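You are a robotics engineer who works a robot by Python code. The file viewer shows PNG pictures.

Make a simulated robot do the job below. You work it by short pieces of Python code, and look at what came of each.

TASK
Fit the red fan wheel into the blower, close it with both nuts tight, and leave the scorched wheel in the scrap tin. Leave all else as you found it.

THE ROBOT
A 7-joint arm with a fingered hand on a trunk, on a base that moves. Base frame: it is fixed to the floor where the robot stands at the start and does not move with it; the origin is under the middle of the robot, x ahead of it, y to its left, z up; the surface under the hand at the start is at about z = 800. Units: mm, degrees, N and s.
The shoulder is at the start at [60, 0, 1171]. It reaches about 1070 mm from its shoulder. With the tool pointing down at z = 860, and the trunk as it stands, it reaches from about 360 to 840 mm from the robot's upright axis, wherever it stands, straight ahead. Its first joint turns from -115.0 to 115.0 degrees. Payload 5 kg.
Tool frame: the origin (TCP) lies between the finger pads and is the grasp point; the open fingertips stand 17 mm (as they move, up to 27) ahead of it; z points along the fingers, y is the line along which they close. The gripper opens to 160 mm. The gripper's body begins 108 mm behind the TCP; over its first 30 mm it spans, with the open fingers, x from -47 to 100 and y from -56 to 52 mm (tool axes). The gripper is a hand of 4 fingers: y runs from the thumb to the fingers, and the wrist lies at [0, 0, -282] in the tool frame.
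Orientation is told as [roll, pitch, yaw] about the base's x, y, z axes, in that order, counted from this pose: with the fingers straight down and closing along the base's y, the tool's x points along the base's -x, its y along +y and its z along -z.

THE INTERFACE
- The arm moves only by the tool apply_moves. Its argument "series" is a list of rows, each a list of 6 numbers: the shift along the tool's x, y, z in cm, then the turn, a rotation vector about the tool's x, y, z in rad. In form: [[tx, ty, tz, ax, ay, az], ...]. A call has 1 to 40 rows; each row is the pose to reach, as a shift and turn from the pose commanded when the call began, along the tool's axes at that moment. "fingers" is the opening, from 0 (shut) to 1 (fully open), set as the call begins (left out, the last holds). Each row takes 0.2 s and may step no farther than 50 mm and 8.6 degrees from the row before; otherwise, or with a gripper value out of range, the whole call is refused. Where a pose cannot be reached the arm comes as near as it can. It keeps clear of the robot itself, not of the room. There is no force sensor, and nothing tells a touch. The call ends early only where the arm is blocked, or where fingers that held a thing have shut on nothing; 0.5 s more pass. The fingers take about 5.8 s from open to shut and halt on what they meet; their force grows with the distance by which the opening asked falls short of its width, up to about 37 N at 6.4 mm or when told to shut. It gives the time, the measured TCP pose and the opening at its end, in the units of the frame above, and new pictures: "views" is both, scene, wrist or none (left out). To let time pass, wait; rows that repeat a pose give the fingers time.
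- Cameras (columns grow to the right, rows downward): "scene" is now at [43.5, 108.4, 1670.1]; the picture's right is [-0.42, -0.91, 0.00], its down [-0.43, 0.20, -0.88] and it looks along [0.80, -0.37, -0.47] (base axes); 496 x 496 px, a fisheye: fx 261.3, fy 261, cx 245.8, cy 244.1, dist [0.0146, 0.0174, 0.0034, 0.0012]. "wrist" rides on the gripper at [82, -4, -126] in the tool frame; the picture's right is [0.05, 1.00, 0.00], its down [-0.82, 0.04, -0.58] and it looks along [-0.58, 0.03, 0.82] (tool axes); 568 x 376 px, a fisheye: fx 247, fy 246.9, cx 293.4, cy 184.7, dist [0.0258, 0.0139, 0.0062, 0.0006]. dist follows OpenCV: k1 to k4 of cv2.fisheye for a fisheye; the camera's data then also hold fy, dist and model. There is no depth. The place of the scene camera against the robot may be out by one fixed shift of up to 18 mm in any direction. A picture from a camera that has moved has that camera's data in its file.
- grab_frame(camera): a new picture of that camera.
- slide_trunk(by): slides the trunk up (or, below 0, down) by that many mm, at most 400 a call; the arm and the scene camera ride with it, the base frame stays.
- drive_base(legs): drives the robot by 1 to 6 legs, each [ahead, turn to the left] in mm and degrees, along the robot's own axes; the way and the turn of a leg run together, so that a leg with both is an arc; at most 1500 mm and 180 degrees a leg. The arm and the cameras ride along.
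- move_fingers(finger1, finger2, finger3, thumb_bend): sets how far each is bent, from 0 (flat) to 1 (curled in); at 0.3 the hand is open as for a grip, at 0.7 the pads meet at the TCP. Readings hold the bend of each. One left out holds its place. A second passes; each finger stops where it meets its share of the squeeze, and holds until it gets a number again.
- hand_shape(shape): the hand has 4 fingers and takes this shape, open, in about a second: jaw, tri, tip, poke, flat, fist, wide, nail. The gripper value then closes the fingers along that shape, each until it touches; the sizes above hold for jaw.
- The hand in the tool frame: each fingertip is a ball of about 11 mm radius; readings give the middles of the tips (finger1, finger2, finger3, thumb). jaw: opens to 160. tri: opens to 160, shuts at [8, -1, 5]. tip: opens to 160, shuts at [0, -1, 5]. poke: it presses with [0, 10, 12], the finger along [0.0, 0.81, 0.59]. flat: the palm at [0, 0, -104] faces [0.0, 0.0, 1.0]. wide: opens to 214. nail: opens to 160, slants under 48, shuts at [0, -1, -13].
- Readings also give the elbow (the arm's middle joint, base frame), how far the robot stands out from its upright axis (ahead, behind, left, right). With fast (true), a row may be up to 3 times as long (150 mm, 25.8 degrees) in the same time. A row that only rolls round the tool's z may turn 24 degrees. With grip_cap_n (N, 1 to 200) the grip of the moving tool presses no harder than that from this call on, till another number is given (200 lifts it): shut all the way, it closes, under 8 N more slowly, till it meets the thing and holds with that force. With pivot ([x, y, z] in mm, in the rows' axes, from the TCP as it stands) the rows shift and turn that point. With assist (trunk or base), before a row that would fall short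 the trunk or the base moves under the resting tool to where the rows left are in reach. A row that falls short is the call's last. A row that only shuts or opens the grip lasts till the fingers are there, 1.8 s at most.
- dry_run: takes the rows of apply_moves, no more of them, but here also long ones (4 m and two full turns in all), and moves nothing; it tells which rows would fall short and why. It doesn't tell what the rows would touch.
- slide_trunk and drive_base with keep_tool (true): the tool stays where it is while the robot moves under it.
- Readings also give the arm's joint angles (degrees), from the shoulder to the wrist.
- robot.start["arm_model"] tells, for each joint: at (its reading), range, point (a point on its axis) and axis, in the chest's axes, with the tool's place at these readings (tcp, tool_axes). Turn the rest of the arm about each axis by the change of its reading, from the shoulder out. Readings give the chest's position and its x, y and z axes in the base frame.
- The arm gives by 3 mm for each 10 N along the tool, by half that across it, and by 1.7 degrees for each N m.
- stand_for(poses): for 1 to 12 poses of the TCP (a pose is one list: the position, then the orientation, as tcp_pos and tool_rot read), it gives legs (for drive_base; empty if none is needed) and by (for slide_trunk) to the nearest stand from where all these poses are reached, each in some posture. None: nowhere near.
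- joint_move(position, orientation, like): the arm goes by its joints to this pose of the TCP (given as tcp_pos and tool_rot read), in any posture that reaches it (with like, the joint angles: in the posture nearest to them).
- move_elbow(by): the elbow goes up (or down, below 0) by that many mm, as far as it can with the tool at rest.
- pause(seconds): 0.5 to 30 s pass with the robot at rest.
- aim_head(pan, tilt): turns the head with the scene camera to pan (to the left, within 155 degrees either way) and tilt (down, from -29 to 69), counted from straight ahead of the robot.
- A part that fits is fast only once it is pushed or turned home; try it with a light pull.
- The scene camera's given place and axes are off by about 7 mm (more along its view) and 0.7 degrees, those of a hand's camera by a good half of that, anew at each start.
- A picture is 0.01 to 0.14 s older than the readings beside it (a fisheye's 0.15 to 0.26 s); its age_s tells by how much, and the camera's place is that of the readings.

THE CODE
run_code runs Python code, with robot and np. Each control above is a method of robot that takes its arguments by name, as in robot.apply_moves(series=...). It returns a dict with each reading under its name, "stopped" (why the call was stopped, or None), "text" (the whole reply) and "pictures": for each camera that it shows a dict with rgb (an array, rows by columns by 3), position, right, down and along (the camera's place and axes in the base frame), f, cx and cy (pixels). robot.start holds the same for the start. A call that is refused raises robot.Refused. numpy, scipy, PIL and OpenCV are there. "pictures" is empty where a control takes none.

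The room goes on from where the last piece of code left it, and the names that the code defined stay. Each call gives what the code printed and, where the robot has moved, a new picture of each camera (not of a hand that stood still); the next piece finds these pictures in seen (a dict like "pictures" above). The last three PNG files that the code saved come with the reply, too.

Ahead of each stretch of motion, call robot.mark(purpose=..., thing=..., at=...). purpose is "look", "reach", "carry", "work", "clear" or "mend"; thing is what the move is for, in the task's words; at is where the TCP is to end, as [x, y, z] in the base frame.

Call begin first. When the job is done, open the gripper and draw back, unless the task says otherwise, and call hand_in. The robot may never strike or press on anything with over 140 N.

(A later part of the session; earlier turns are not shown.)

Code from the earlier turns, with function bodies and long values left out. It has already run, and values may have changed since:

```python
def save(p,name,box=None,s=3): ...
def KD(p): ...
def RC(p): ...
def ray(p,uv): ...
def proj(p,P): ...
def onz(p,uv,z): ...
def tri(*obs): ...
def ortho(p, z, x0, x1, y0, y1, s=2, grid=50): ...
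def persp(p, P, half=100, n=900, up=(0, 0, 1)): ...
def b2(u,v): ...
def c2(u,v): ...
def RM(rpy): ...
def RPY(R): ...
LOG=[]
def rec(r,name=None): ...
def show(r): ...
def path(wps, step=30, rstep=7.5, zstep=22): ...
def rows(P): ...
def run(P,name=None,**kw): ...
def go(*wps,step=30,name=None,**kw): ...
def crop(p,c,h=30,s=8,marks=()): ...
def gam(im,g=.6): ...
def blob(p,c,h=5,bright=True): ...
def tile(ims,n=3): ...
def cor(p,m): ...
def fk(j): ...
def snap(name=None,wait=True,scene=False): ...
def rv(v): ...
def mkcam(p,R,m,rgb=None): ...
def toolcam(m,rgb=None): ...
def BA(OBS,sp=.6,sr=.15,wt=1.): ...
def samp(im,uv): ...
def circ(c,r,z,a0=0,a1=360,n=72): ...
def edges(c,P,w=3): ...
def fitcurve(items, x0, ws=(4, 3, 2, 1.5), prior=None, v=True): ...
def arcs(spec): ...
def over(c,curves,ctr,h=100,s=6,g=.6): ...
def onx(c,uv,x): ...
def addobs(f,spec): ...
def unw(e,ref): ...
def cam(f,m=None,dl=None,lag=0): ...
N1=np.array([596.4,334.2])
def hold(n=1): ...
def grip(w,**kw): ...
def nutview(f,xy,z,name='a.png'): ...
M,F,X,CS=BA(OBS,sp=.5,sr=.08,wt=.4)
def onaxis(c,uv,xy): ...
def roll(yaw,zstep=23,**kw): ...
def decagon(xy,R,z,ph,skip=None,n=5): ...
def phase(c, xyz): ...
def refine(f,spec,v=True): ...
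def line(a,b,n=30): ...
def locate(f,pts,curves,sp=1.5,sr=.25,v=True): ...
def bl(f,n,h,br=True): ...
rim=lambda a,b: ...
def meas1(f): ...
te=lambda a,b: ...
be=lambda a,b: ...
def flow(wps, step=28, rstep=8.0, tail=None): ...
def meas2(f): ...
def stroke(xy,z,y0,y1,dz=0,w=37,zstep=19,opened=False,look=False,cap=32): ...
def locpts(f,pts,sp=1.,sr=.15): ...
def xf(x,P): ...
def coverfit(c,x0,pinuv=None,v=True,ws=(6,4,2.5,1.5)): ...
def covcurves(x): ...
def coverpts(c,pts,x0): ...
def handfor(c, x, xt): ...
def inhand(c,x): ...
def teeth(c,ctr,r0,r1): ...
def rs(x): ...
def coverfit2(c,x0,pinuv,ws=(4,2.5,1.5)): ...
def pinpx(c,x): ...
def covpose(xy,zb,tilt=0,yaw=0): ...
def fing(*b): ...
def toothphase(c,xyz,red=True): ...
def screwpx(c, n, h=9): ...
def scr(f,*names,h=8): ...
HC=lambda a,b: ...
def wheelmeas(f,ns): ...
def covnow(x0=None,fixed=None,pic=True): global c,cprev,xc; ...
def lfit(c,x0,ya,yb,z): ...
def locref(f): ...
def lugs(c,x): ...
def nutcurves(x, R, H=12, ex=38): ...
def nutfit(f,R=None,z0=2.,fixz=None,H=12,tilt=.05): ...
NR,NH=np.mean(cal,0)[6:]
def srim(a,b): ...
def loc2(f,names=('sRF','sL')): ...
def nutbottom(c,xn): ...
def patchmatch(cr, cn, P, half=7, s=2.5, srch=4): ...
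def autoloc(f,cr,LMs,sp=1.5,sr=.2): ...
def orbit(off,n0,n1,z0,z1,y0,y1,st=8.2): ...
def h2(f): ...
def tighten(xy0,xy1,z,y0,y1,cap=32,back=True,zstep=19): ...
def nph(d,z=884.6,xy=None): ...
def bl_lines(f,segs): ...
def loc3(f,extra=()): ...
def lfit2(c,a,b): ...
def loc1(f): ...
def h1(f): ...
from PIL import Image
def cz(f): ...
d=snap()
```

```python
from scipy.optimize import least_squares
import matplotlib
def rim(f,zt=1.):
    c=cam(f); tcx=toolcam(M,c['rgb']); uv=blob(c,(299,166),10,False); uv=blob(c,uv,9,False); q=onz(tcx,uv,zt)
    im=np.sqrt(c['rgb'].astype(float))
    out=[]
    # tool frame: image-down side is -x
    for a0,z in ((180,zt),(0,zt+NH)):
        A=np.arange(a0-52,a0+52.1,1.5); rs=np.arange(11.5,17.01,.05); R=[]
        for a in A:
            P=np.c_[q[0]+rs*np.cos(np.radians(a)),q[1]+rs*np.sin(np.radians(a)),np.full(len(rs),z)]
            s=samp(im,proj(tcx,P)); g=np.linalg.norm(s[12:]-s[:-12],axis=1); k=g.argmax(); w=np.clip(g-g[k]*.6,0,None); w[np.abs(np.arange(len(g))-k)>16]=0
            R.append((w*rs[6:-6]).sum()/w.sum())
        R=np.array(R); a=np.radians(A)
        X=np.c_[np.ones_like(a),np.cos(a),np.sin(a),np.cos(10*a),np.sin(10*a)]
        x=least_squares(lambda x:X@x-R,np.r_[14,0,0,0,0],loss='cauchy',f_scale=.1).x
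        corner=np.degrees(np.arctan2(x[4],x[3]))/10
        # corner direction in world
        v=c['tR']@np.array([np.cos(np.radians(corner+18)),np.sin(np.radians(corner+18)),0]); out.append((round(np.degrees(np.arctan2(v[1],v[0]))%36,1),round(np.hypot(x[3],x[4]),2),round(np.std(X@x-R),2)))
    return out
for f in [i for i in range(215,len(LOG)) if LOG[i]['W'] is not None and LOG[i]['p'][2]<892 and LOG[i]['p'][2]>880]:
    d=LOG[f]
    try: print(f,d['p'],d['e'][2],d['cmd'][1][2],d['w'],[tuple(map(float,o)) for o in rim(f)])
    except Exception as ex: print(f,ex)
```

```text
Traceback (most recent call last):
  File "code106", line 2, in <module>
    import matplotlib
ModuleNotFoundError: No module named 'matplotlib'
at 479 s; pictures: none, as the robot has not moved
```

```python
from scipy.optimize import least_squares
def rim(f,zt=1.):
    c=cam(f); tcx=toolcam(M,c['rgb']); uv=blob(c,(299,166),10,False); uv=blob(c,uv,9,False); q=onz(tcx,uv,zt)
    im=np.sqrt(c['rgb'].astype(float))
    out=[]
    for a0,z in ((180,zt),(0,zt+NH)):
        A=np.arange(a0-52,a0+52.1,1.5); rs=np.arange(11.5,17.01,.05); R=[]
        for a in A:
            P=np.c_[q[0]+rs*np.cos(np.radians(a)),q[1]+rs*np.sin(np.radians(a)),np.full(len(rs),z)]
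            s=samp(im,proj(tcx,P)); g=np.linalg.norm(s[12:]-s[:-12],axis=1); k=g.argmax(); w=np.clip(g-g[k]*.6,0,None); w[np.abs(np.arange(len(g))-k)>16]=0
            R.append((w*rs[6:-6]).sum()/w.sum())
        R=np.array(R); a=np.radians(A)
        X=np.c_[np.ones_like(a),np.cos(a),np.sin(a),np.cos(10*a),np.sin(10*a)]
        x=least_squares(lambda x:X@x-R,np.r_[14,0,0,0,0],loss='cauchy',f_scale=.1).x
        corner=np.degrees(np.arctan2(x[4],x[3]))/10
        v=c['tR']@np.array([np.cos(np.radians(corner+18)),np.sin(np.radians(corner+18)),0]); out.append((round(np.degrees(np.arctan2(v[1],v[0]))%36,1),round(np.hypot(x[3],x[4]),2),round(np.std(X@x-R),2)))
    return out
for f in [i for i in range(0,len(LOG)) if (i>214 or i<70) and LOG[i]['W'] is not None and LOG[i]['p'][2]<892 and LOG[i]['p'][2]>880]:
    d=LOG[f]
    try: print(f,d['p'],d['e'][2],d['cmd'][1][2],d['w'],[tuple(map(float,o)) for o in rim(f)])
    except Exception as ex: print(f,ex)
```

```text
10 [596.4 334.8 884.6] -72.2 -72.0 24.2 [(18.3, 0.35, 0.1), (18.1, 0.28, 0.42)]
12 [596.6 332.8 885.2] 107.7 108.0 24.1 [(14.7, 0.27, 0.13), (16.7, 0.24, 0.43)]
17 [595.5 332.9 888.6] 143.1 143.0 24.9 [(8.7, 0.29, 0.09), (11.8, 0.43, 0.67)]
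22 [597.  333.6 887.7] 155.9 156.0 24.7 [(22.8, 0.28, 0.13), (23.4, 0.41, 0.8)]
27 [596.4 333.3 886.9] 154.9 155.0 24.9 [(17.0, 0.18, 0.15), (15.6, 0.21, 0.63)]
32 [595.6 332.7 888. ] 157.3 157.0 24.2 [(20.6, 0.25, 0.1), (16.3, 0.24, 0.8)]
37 [597.6 333.4 888.8] 157.2 157.0 24.0 [(17.0, 0.21, 0.07), (13.1, 0.4, 0.64)]
54 [741.7 331.6 887.2] 56.9 57.0 25.4 [(3.2, 0.28, 0.11), (3.4, 0.24, 0.29)]
58 [741.8 332.6 887.4] 58.3 58.0 24.9 [(5.4, 0.24, 0.13), (4.0, 0.25, 0.2)]
62 [741.3 333.9 886.4] 58.1 58.0 24.8 [(12.3, 0.19, 0.13), (15.0, 0.28, 0.19)]
66 [742.  332.7 886.3] 58.6 58.0 22.9 [(16.9, 0.2, 0.13), (16.8, 0.22, 0.17)]
218 [742.  334.7 885.5] -105.2 -105.0 24.3 [(28.9, 0.31, 0.13), (29.2, 0.24, 0.3)]
220 [742.3 334.6 885.4] -125.1 -125.0 24.3 [(8.7, 0.29, 0.33), (22.0, 0.25, 0.51)]
222 [742.4 334.5 885.3] -142.9 -143.0 24.3 [(28.0, 0.31, 0.27), (1.9, 0.25, 0.45)]
224 [742.2 334.3 885.5] -160.0 -160.0 24.2 [(11.3, 0.27, 0.12), (21.7, 0.24, 0.76)]
227 [742.2 331.6 885.6] -45.3 -45.0 39.1 [(9.9, 0.2, 0.08), (13.1, 0.24, 0.28)]
230 [741.8 331.  884.2] -60.2 -60.0 24.4 [(32.9, 0.26, 0.09), (1.1, 0.18, 0.77)]
232 [741.7 331.5 885.2] -74.8 -75.0 24.4 [(22.2, 0.25, 0.09), (24.7, 0.34, 0.73)]
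234 [741.5 330.1 883.8] -89.8 -90.0 24.4 [(9.7, 0.28, 0.11), (11.0, 0.29, 0.45)]
236 [740.5 330.9 885.8] -104.5 -105.0 24.3 [(32.3, 0.25, 0.09), (32.5, 0.26, 0.48)]
238 [740.1 332.7 884.9] -119.6 -120.0 24.5 [(26.8, 0.27, 0.32), (21.7, 0.39, 0.58)]
240 [740.  333.3 884.8] -139.2 -140.0 24.5 [(7.3, 0.28, 0.18), (7.0, 0.36, 0.53)]
242 [739.5 332.8 885.4] -156.7 -158.0 24.2 [(29.2, 0.28, 0.11), (27.9, 0.45, 0.61)]
244 [743.4 332.3 885.8] -157.8 -158.0 42.5 [(32.1, 0.25, 0.11), (27.6, 0.23, 0.54)]
255 [597.1 331.5 891.3] 154.7 155.0 26.1 [(28.2, 0.27, 0.1), (32.3, 0.35, 0.71)]
257 [598.3 333.3 887.3] 154.6 155.0 25.9 [(28.1, 0.3, 0.11), (27.1, 0.12, 0.67)]
261 [597.3 332.5 889. ] 155.0 155.0 39.0 [(34.3, 0.27, 0.1), (35.3, 0.25, 0.61)]
263 [594.5 332.6 886.9] -58.2 -58.0 25.5 [(5.3, 0.29, 0.21), (16.5, 0.05, 0.34)]
266 [595.7 334.1 887.7] 155.0 155.0 36.5 [(4.7, 0.3, 0.11), (4.0, 0.32, 0.34)]
268 [593.9 333.8 887.1] -58.4 -58.0 22.0 [(9.4, 0.26, 0.18), (12.0, 0.14, 0.37)]
271 [596.  332.4 888.1] 155.1 155.0 36.9 [(11.5, 0.28, 0.1), (11.1, 0.18, 0.73)]
273 [596.8 334.1 887.4] -58.1 -58.0 22.9 [(14.4, 0.28, 0.15), (19.2, 0.5, 0.48)]
276 [596.4 333.  886.8] 154.7 155.0 38.9 [(13.3, 0.22, 0.09), (9.3, 0.4, 0.46)]
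278 [597.  333.2 885.1] -58.5 -58.0 23.8 [(15.5, 0.2, 0.3), (16.1, 0.27, 0.51)]
281 [596.5 332.7 887.3] 154.8 155.0 39.5 [(15.8, 0.21, 0.09), (11.7, 0.43, 0.59)]
283 [596.3 333.5 885.7] -58.2 -58.0 23.9 [(16.3, 0.25, 0.16), (17.2, 0.28, 0.55)]
286 [596.7 332.9 887.3] 155.1 155.0 38.8 [(16.2, 0.24, 0.08), (14.9, 0.11, 0.79)]
288 [596.6 334.1 885.1] -58.1 -58.0 23.8 [(21.9, 0.19, 0.17), (12.4, 0.2, 0.55)]
289 [596.6 334.1 885.1] -57.8 -58.0 23.8 [(17.1, 0.26, 0.17), (22.1, 0.26, 0.47)]
294 [596.  332.6 885.3] 60.3 60.0 23.2 [(22.4, 0.22, 0.09), (23.3, 0.32, 0.38)]
296 [596.5 332.7 885.3] 26.1 25.0 23.2 [(29.8, 0.26, 0.15), (32.0, 0.22, 0.35)]
298 [596.5 332.5 885.8] 1.4 0.0 23.3 [(9.2, 0.19, 0.13), (15.9, 0.23, 0.13)]
300 [600.7 330.6 885.3] -21.2 -22.0 22.7 [(8.9, 0.37, 0.52), (9.5, 0.17, 0.55)]
at 479 s; pictures: none, as the robot has not moved
```

```python
robot.mark(purpose="clear",thing="near nut",at=[520,310,1000])
d=grip(41)
d=snap(); f=len(LOG)-1
print([tuple(map(float,o)) for o in rim(f)])
for i in range(40,55):
    print(i,LOG[i]['p'],LOG[i]['e'],LOG[i]['w'],LOG[i]['W'] is not None)
```

```text
#301 t 480.6 stop None p [597.1, 333.7, 885.4] e [-0.1, -0.1, -21.7] cmd [596.4 334.2 885.5] [  0.   0. -22.] w 42.0 j [23.2, 51.9, 65.2, 123.6, -81.5, 60.9, 10.9]
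  tips [[0.6, 31.0, 5.9], [0.3, -32.6, 4.4]]
#302 t 481.1 stop None p [597.2, 333.7, 885.5] e [0.0, -0.1, -21.7] cmd [596.4 334.2 885.5] [  0.   0. -22.] w 42.0 j [23.2, 51.8, 65.3, 123.6, -81.5, 60.9, 10.9]
[(11.8, 0.21, 0.12), (0.2, 0.21, 0.84)]
40 [596.6 333.3 889.3] [ -0.1  -0.2 -62. ] 25.3 False
41 [595.9 333.1 894.8] [ -0.2   0.1 157.2] 24.7 False
42 [595.4 333.  894.7] [ -0.2   0.1 156.9] 24.7 True
43 [597.2 332.8 924.3] [ -0.1  -0.2 149.8] 24.7 False
44 [597.2 332.8 924.4] [ -0.1  -0.2 149.9] 24.7 True
45 [601.7 489.4 819.1] [-0.3  0.   0. ] 24.7 False
46 [601.8 489.2 819.4] [-0.3  0.   0. ] 24.7 True
47 [601.8 489.2 819.5] [-0.3  0.   0. ] 41.0 False
48 [601.8 489.2 819.5] [-0.3  0.   0. ] 41.0 True
49 [743.2 332.2 909.2] [   0.1   -0.3 -145.2] 41.0 False
50 [743.1 332.4 909.1] [   0.1   -0.1 -144.9] 41.0 True
51 [743.  333.5 886.5] [   0.1   -0.2 -144.9] 41.0 False
52 [743.1 333.5 886.4] [   0.2   -0.1 -144.9] 26.2 False
53 [741.7 331.6 887.2] [ 0.4  0.1 57. ] 25.4 False
54 [741.7 331.6 887.2] [ 0.4  0.2 56.9] 25.4 True
at 481 s; pictures: scene, wrist
```

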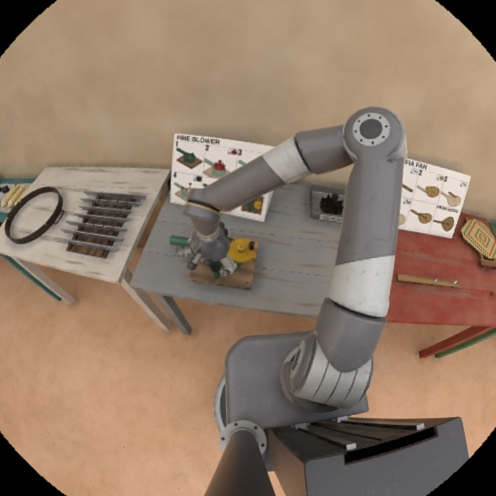

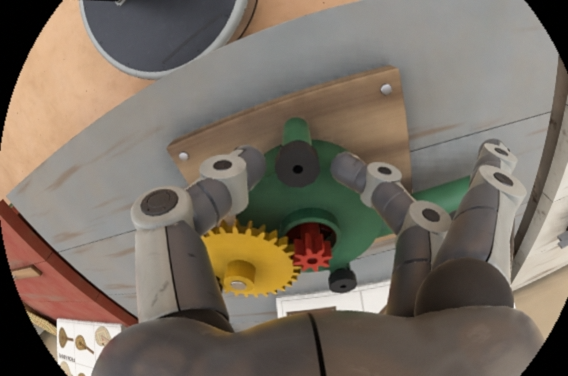

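```python
c=cam(50); uv=blob(c,proj(c,[742.5,334,884]),8,False); q=onz(c,uv,884); print('far original',q,phase(c,q))
for f in (10,302):
    c=cam(f); uv=blob(c,(298,169),9,False); print(f,onaxis(c,uv,N1))
    try: h1(f)
    except Exception as ex: print(ex)
P=flow([([596.4,334.2,915],[0,0,-22],15),([590,333,955],[0,0,-22],22),([520,320,1010],[0,0,-22],28)])
print(robot.dry_run(series=rows(P))['text'])
```

```text
far original [741.92 333.98 884.  ] 18.310232452433535
10 [595.98 334.02 884.87]
 skip sLF 0.78
locate 10 [-4.07 -2.68  3.54  1.91 -2.92 -0.28] 102.8 45
  NUT [591.73 331.64 888.9 ] phase 14.8 in tool [-0.27 -0.67 -0.81]
302 [596.08 333.14 884.23]
 skip sLF 0.35
locate 302 [ 1.25 -4.56  0.12  2.71  0.    0.2 ] 164.7 49
  NUT [595.05 329.13 888.18] phase 5.3 in tool [ 3.2  -1.15 -2.56]
every row is in reach
fingertips at the last pose, as now bent (base frame): [[539.0, 446.0, 1025.0], [532.0, 348.0, 1004.0], [594.0, 423.0, 1025.0], [508.0, 288.0, 1006.0]]
at 481 s; pictures: scene, wrist
```

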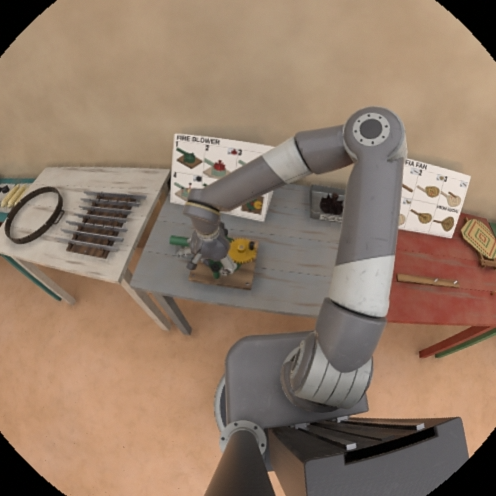

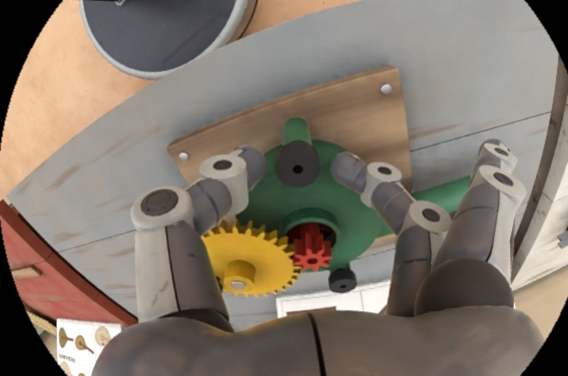

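```python
robot.mark(purpose="clear",thing="near nut",at=[520,320,1010])
d=run(P)
W=robot.grab_frame(camera='wrist')['pictures']['wrist']; S=robot.grab_frame(camera='scene')['pictures']['scene']
save(W,'fw.png',s=2.5); save(S,'fs.png',box=(120,120,400,320),s=4.5)
```

```text
#303 t 483.2 stop None p [522.3, 318.6, 1009.6] e [0.1, -0.4, -21.8] cmd [ 520.  320. 1010.] [  0.   0. -22.] w 42.0 j [37.7, 39.5, 89.8, 131.3, -67.3, 69.7, 6.4]
at 483 s; pictures: scene, wrist, fw.png, fs.png
```

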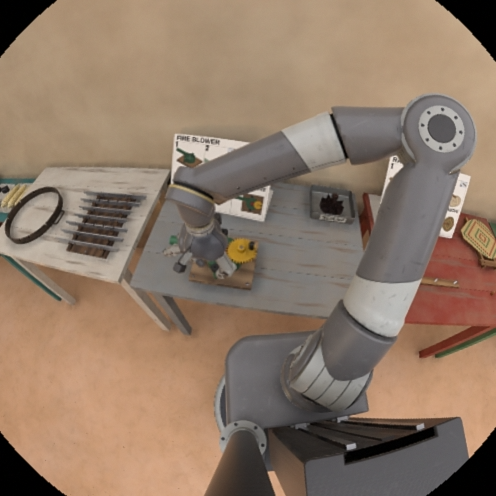

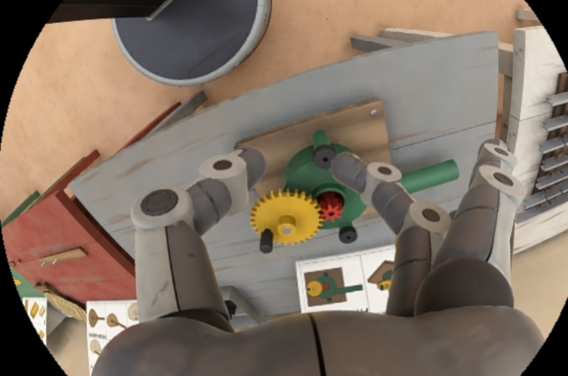

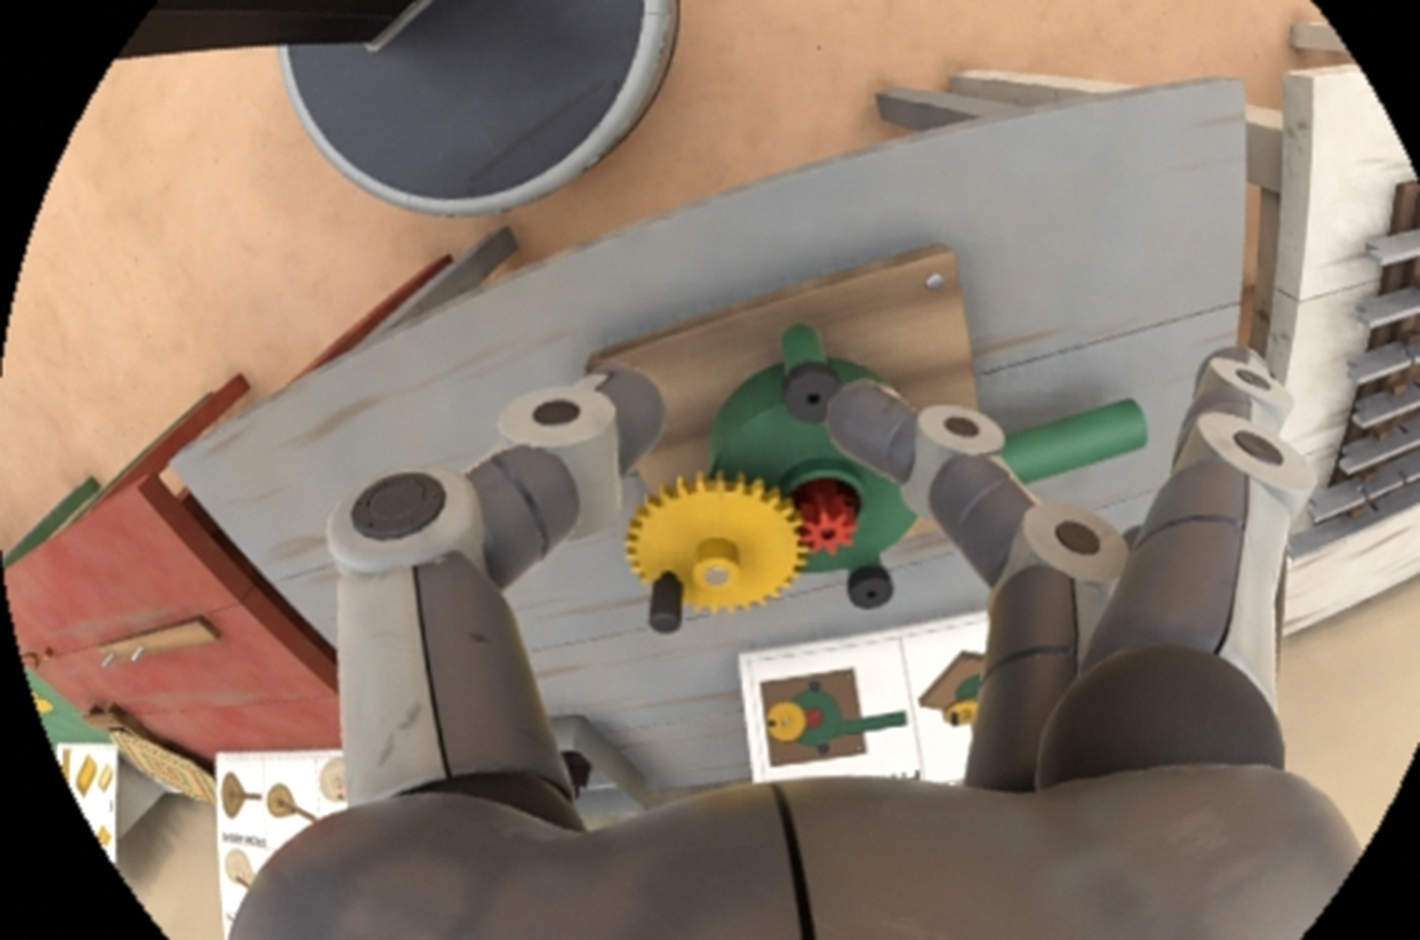

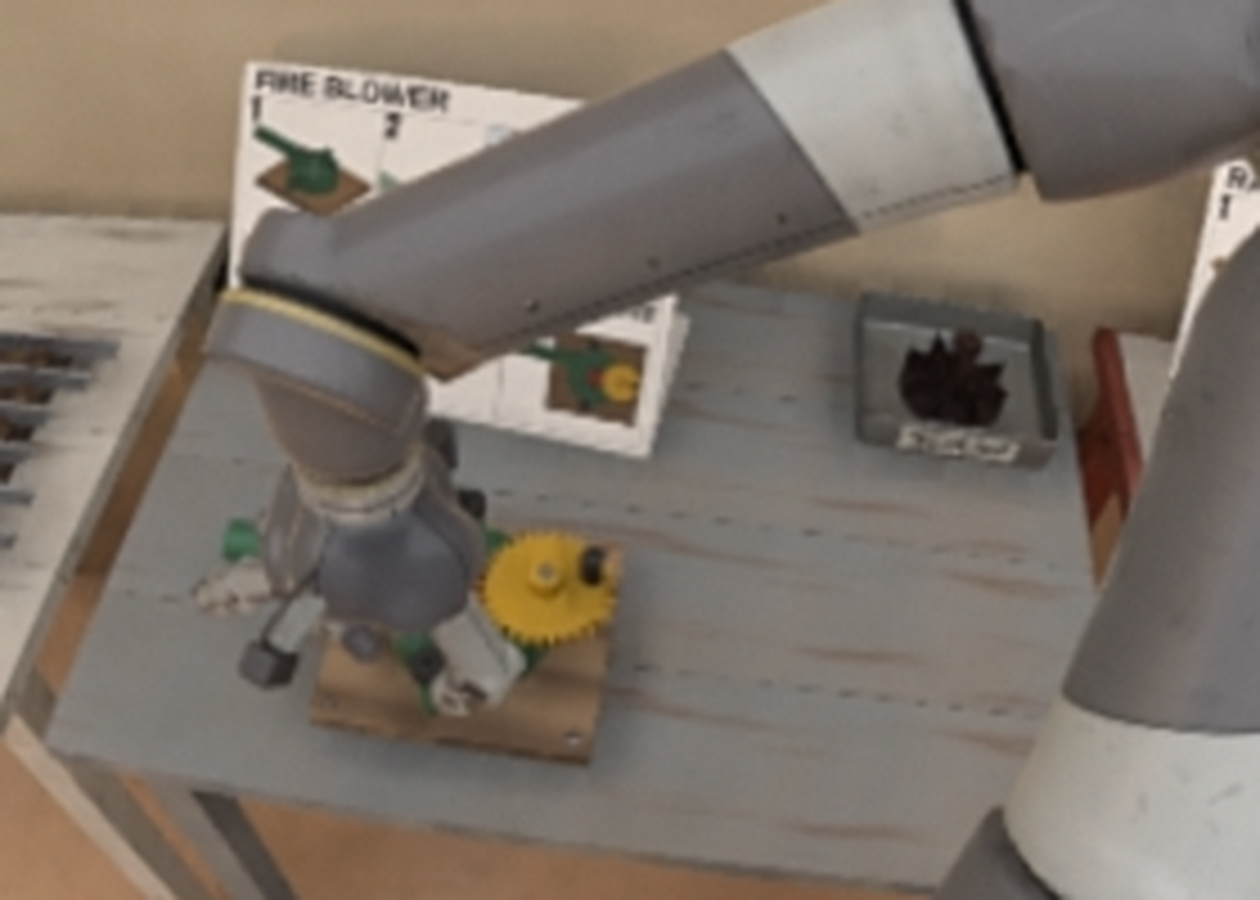

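```python
idx=[i for i,d in enumerate(LOG) if d['S'] is not None]; print(idx[:8])
i0=[i for i in idx if np.linalg.norm(np.array(LOG[i]['S']['along'])-np.array(S['along']))<.02][0]; print(i0, LOG[i0]['S']['position'], S['position'])
Image.fromarray(np.hstack([LOG[i0]['S']['rgb'][100:380],S['rgb'][100:380]])).resize((1984,560),Image.LANCZOS).save('cmp.png')
```

```text
[0, 1, 3, 121, 141]
0 [ 210.5  177.5 1622.1] [ 210.7  177.4 1621.8]
at 483 s; pictures: cmp.png
```

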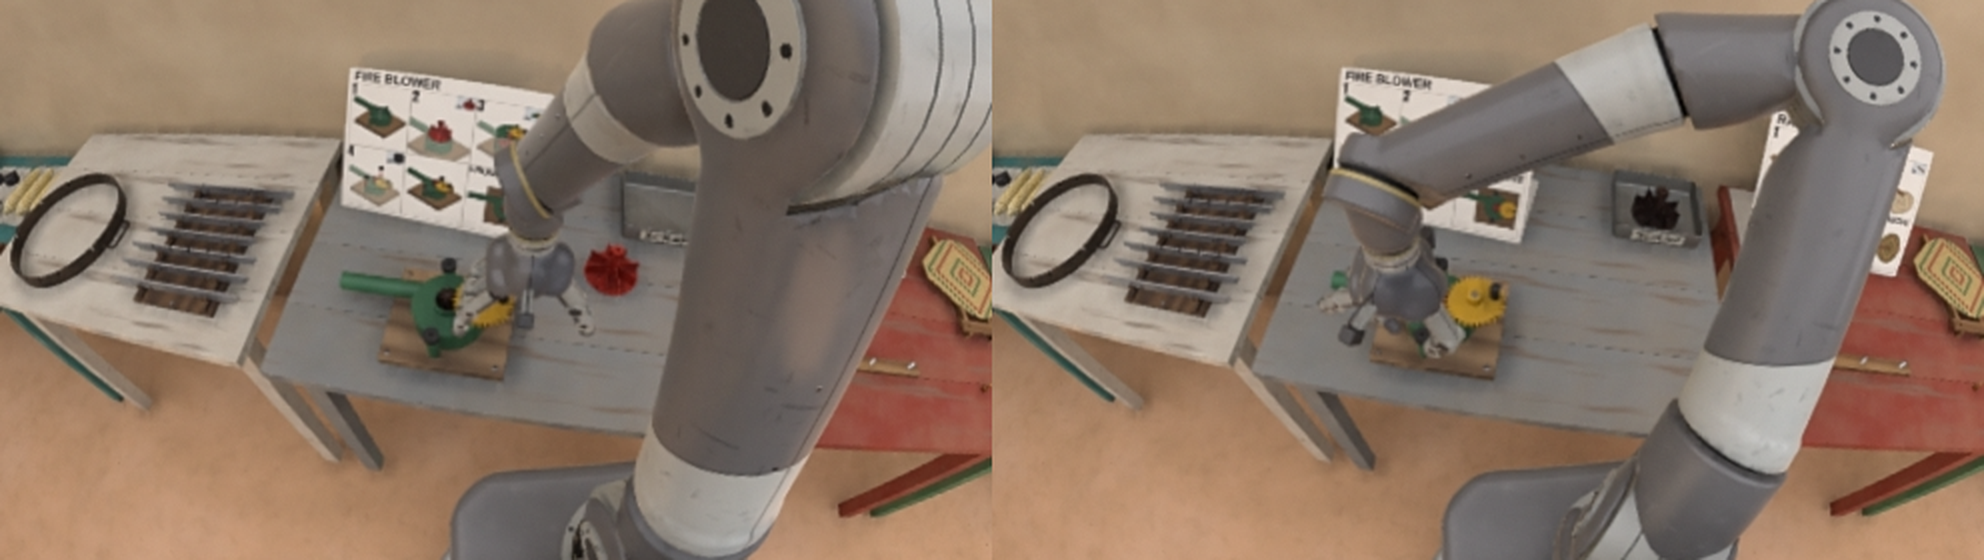

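Request:
hand_in()

```text
Handed in.
```

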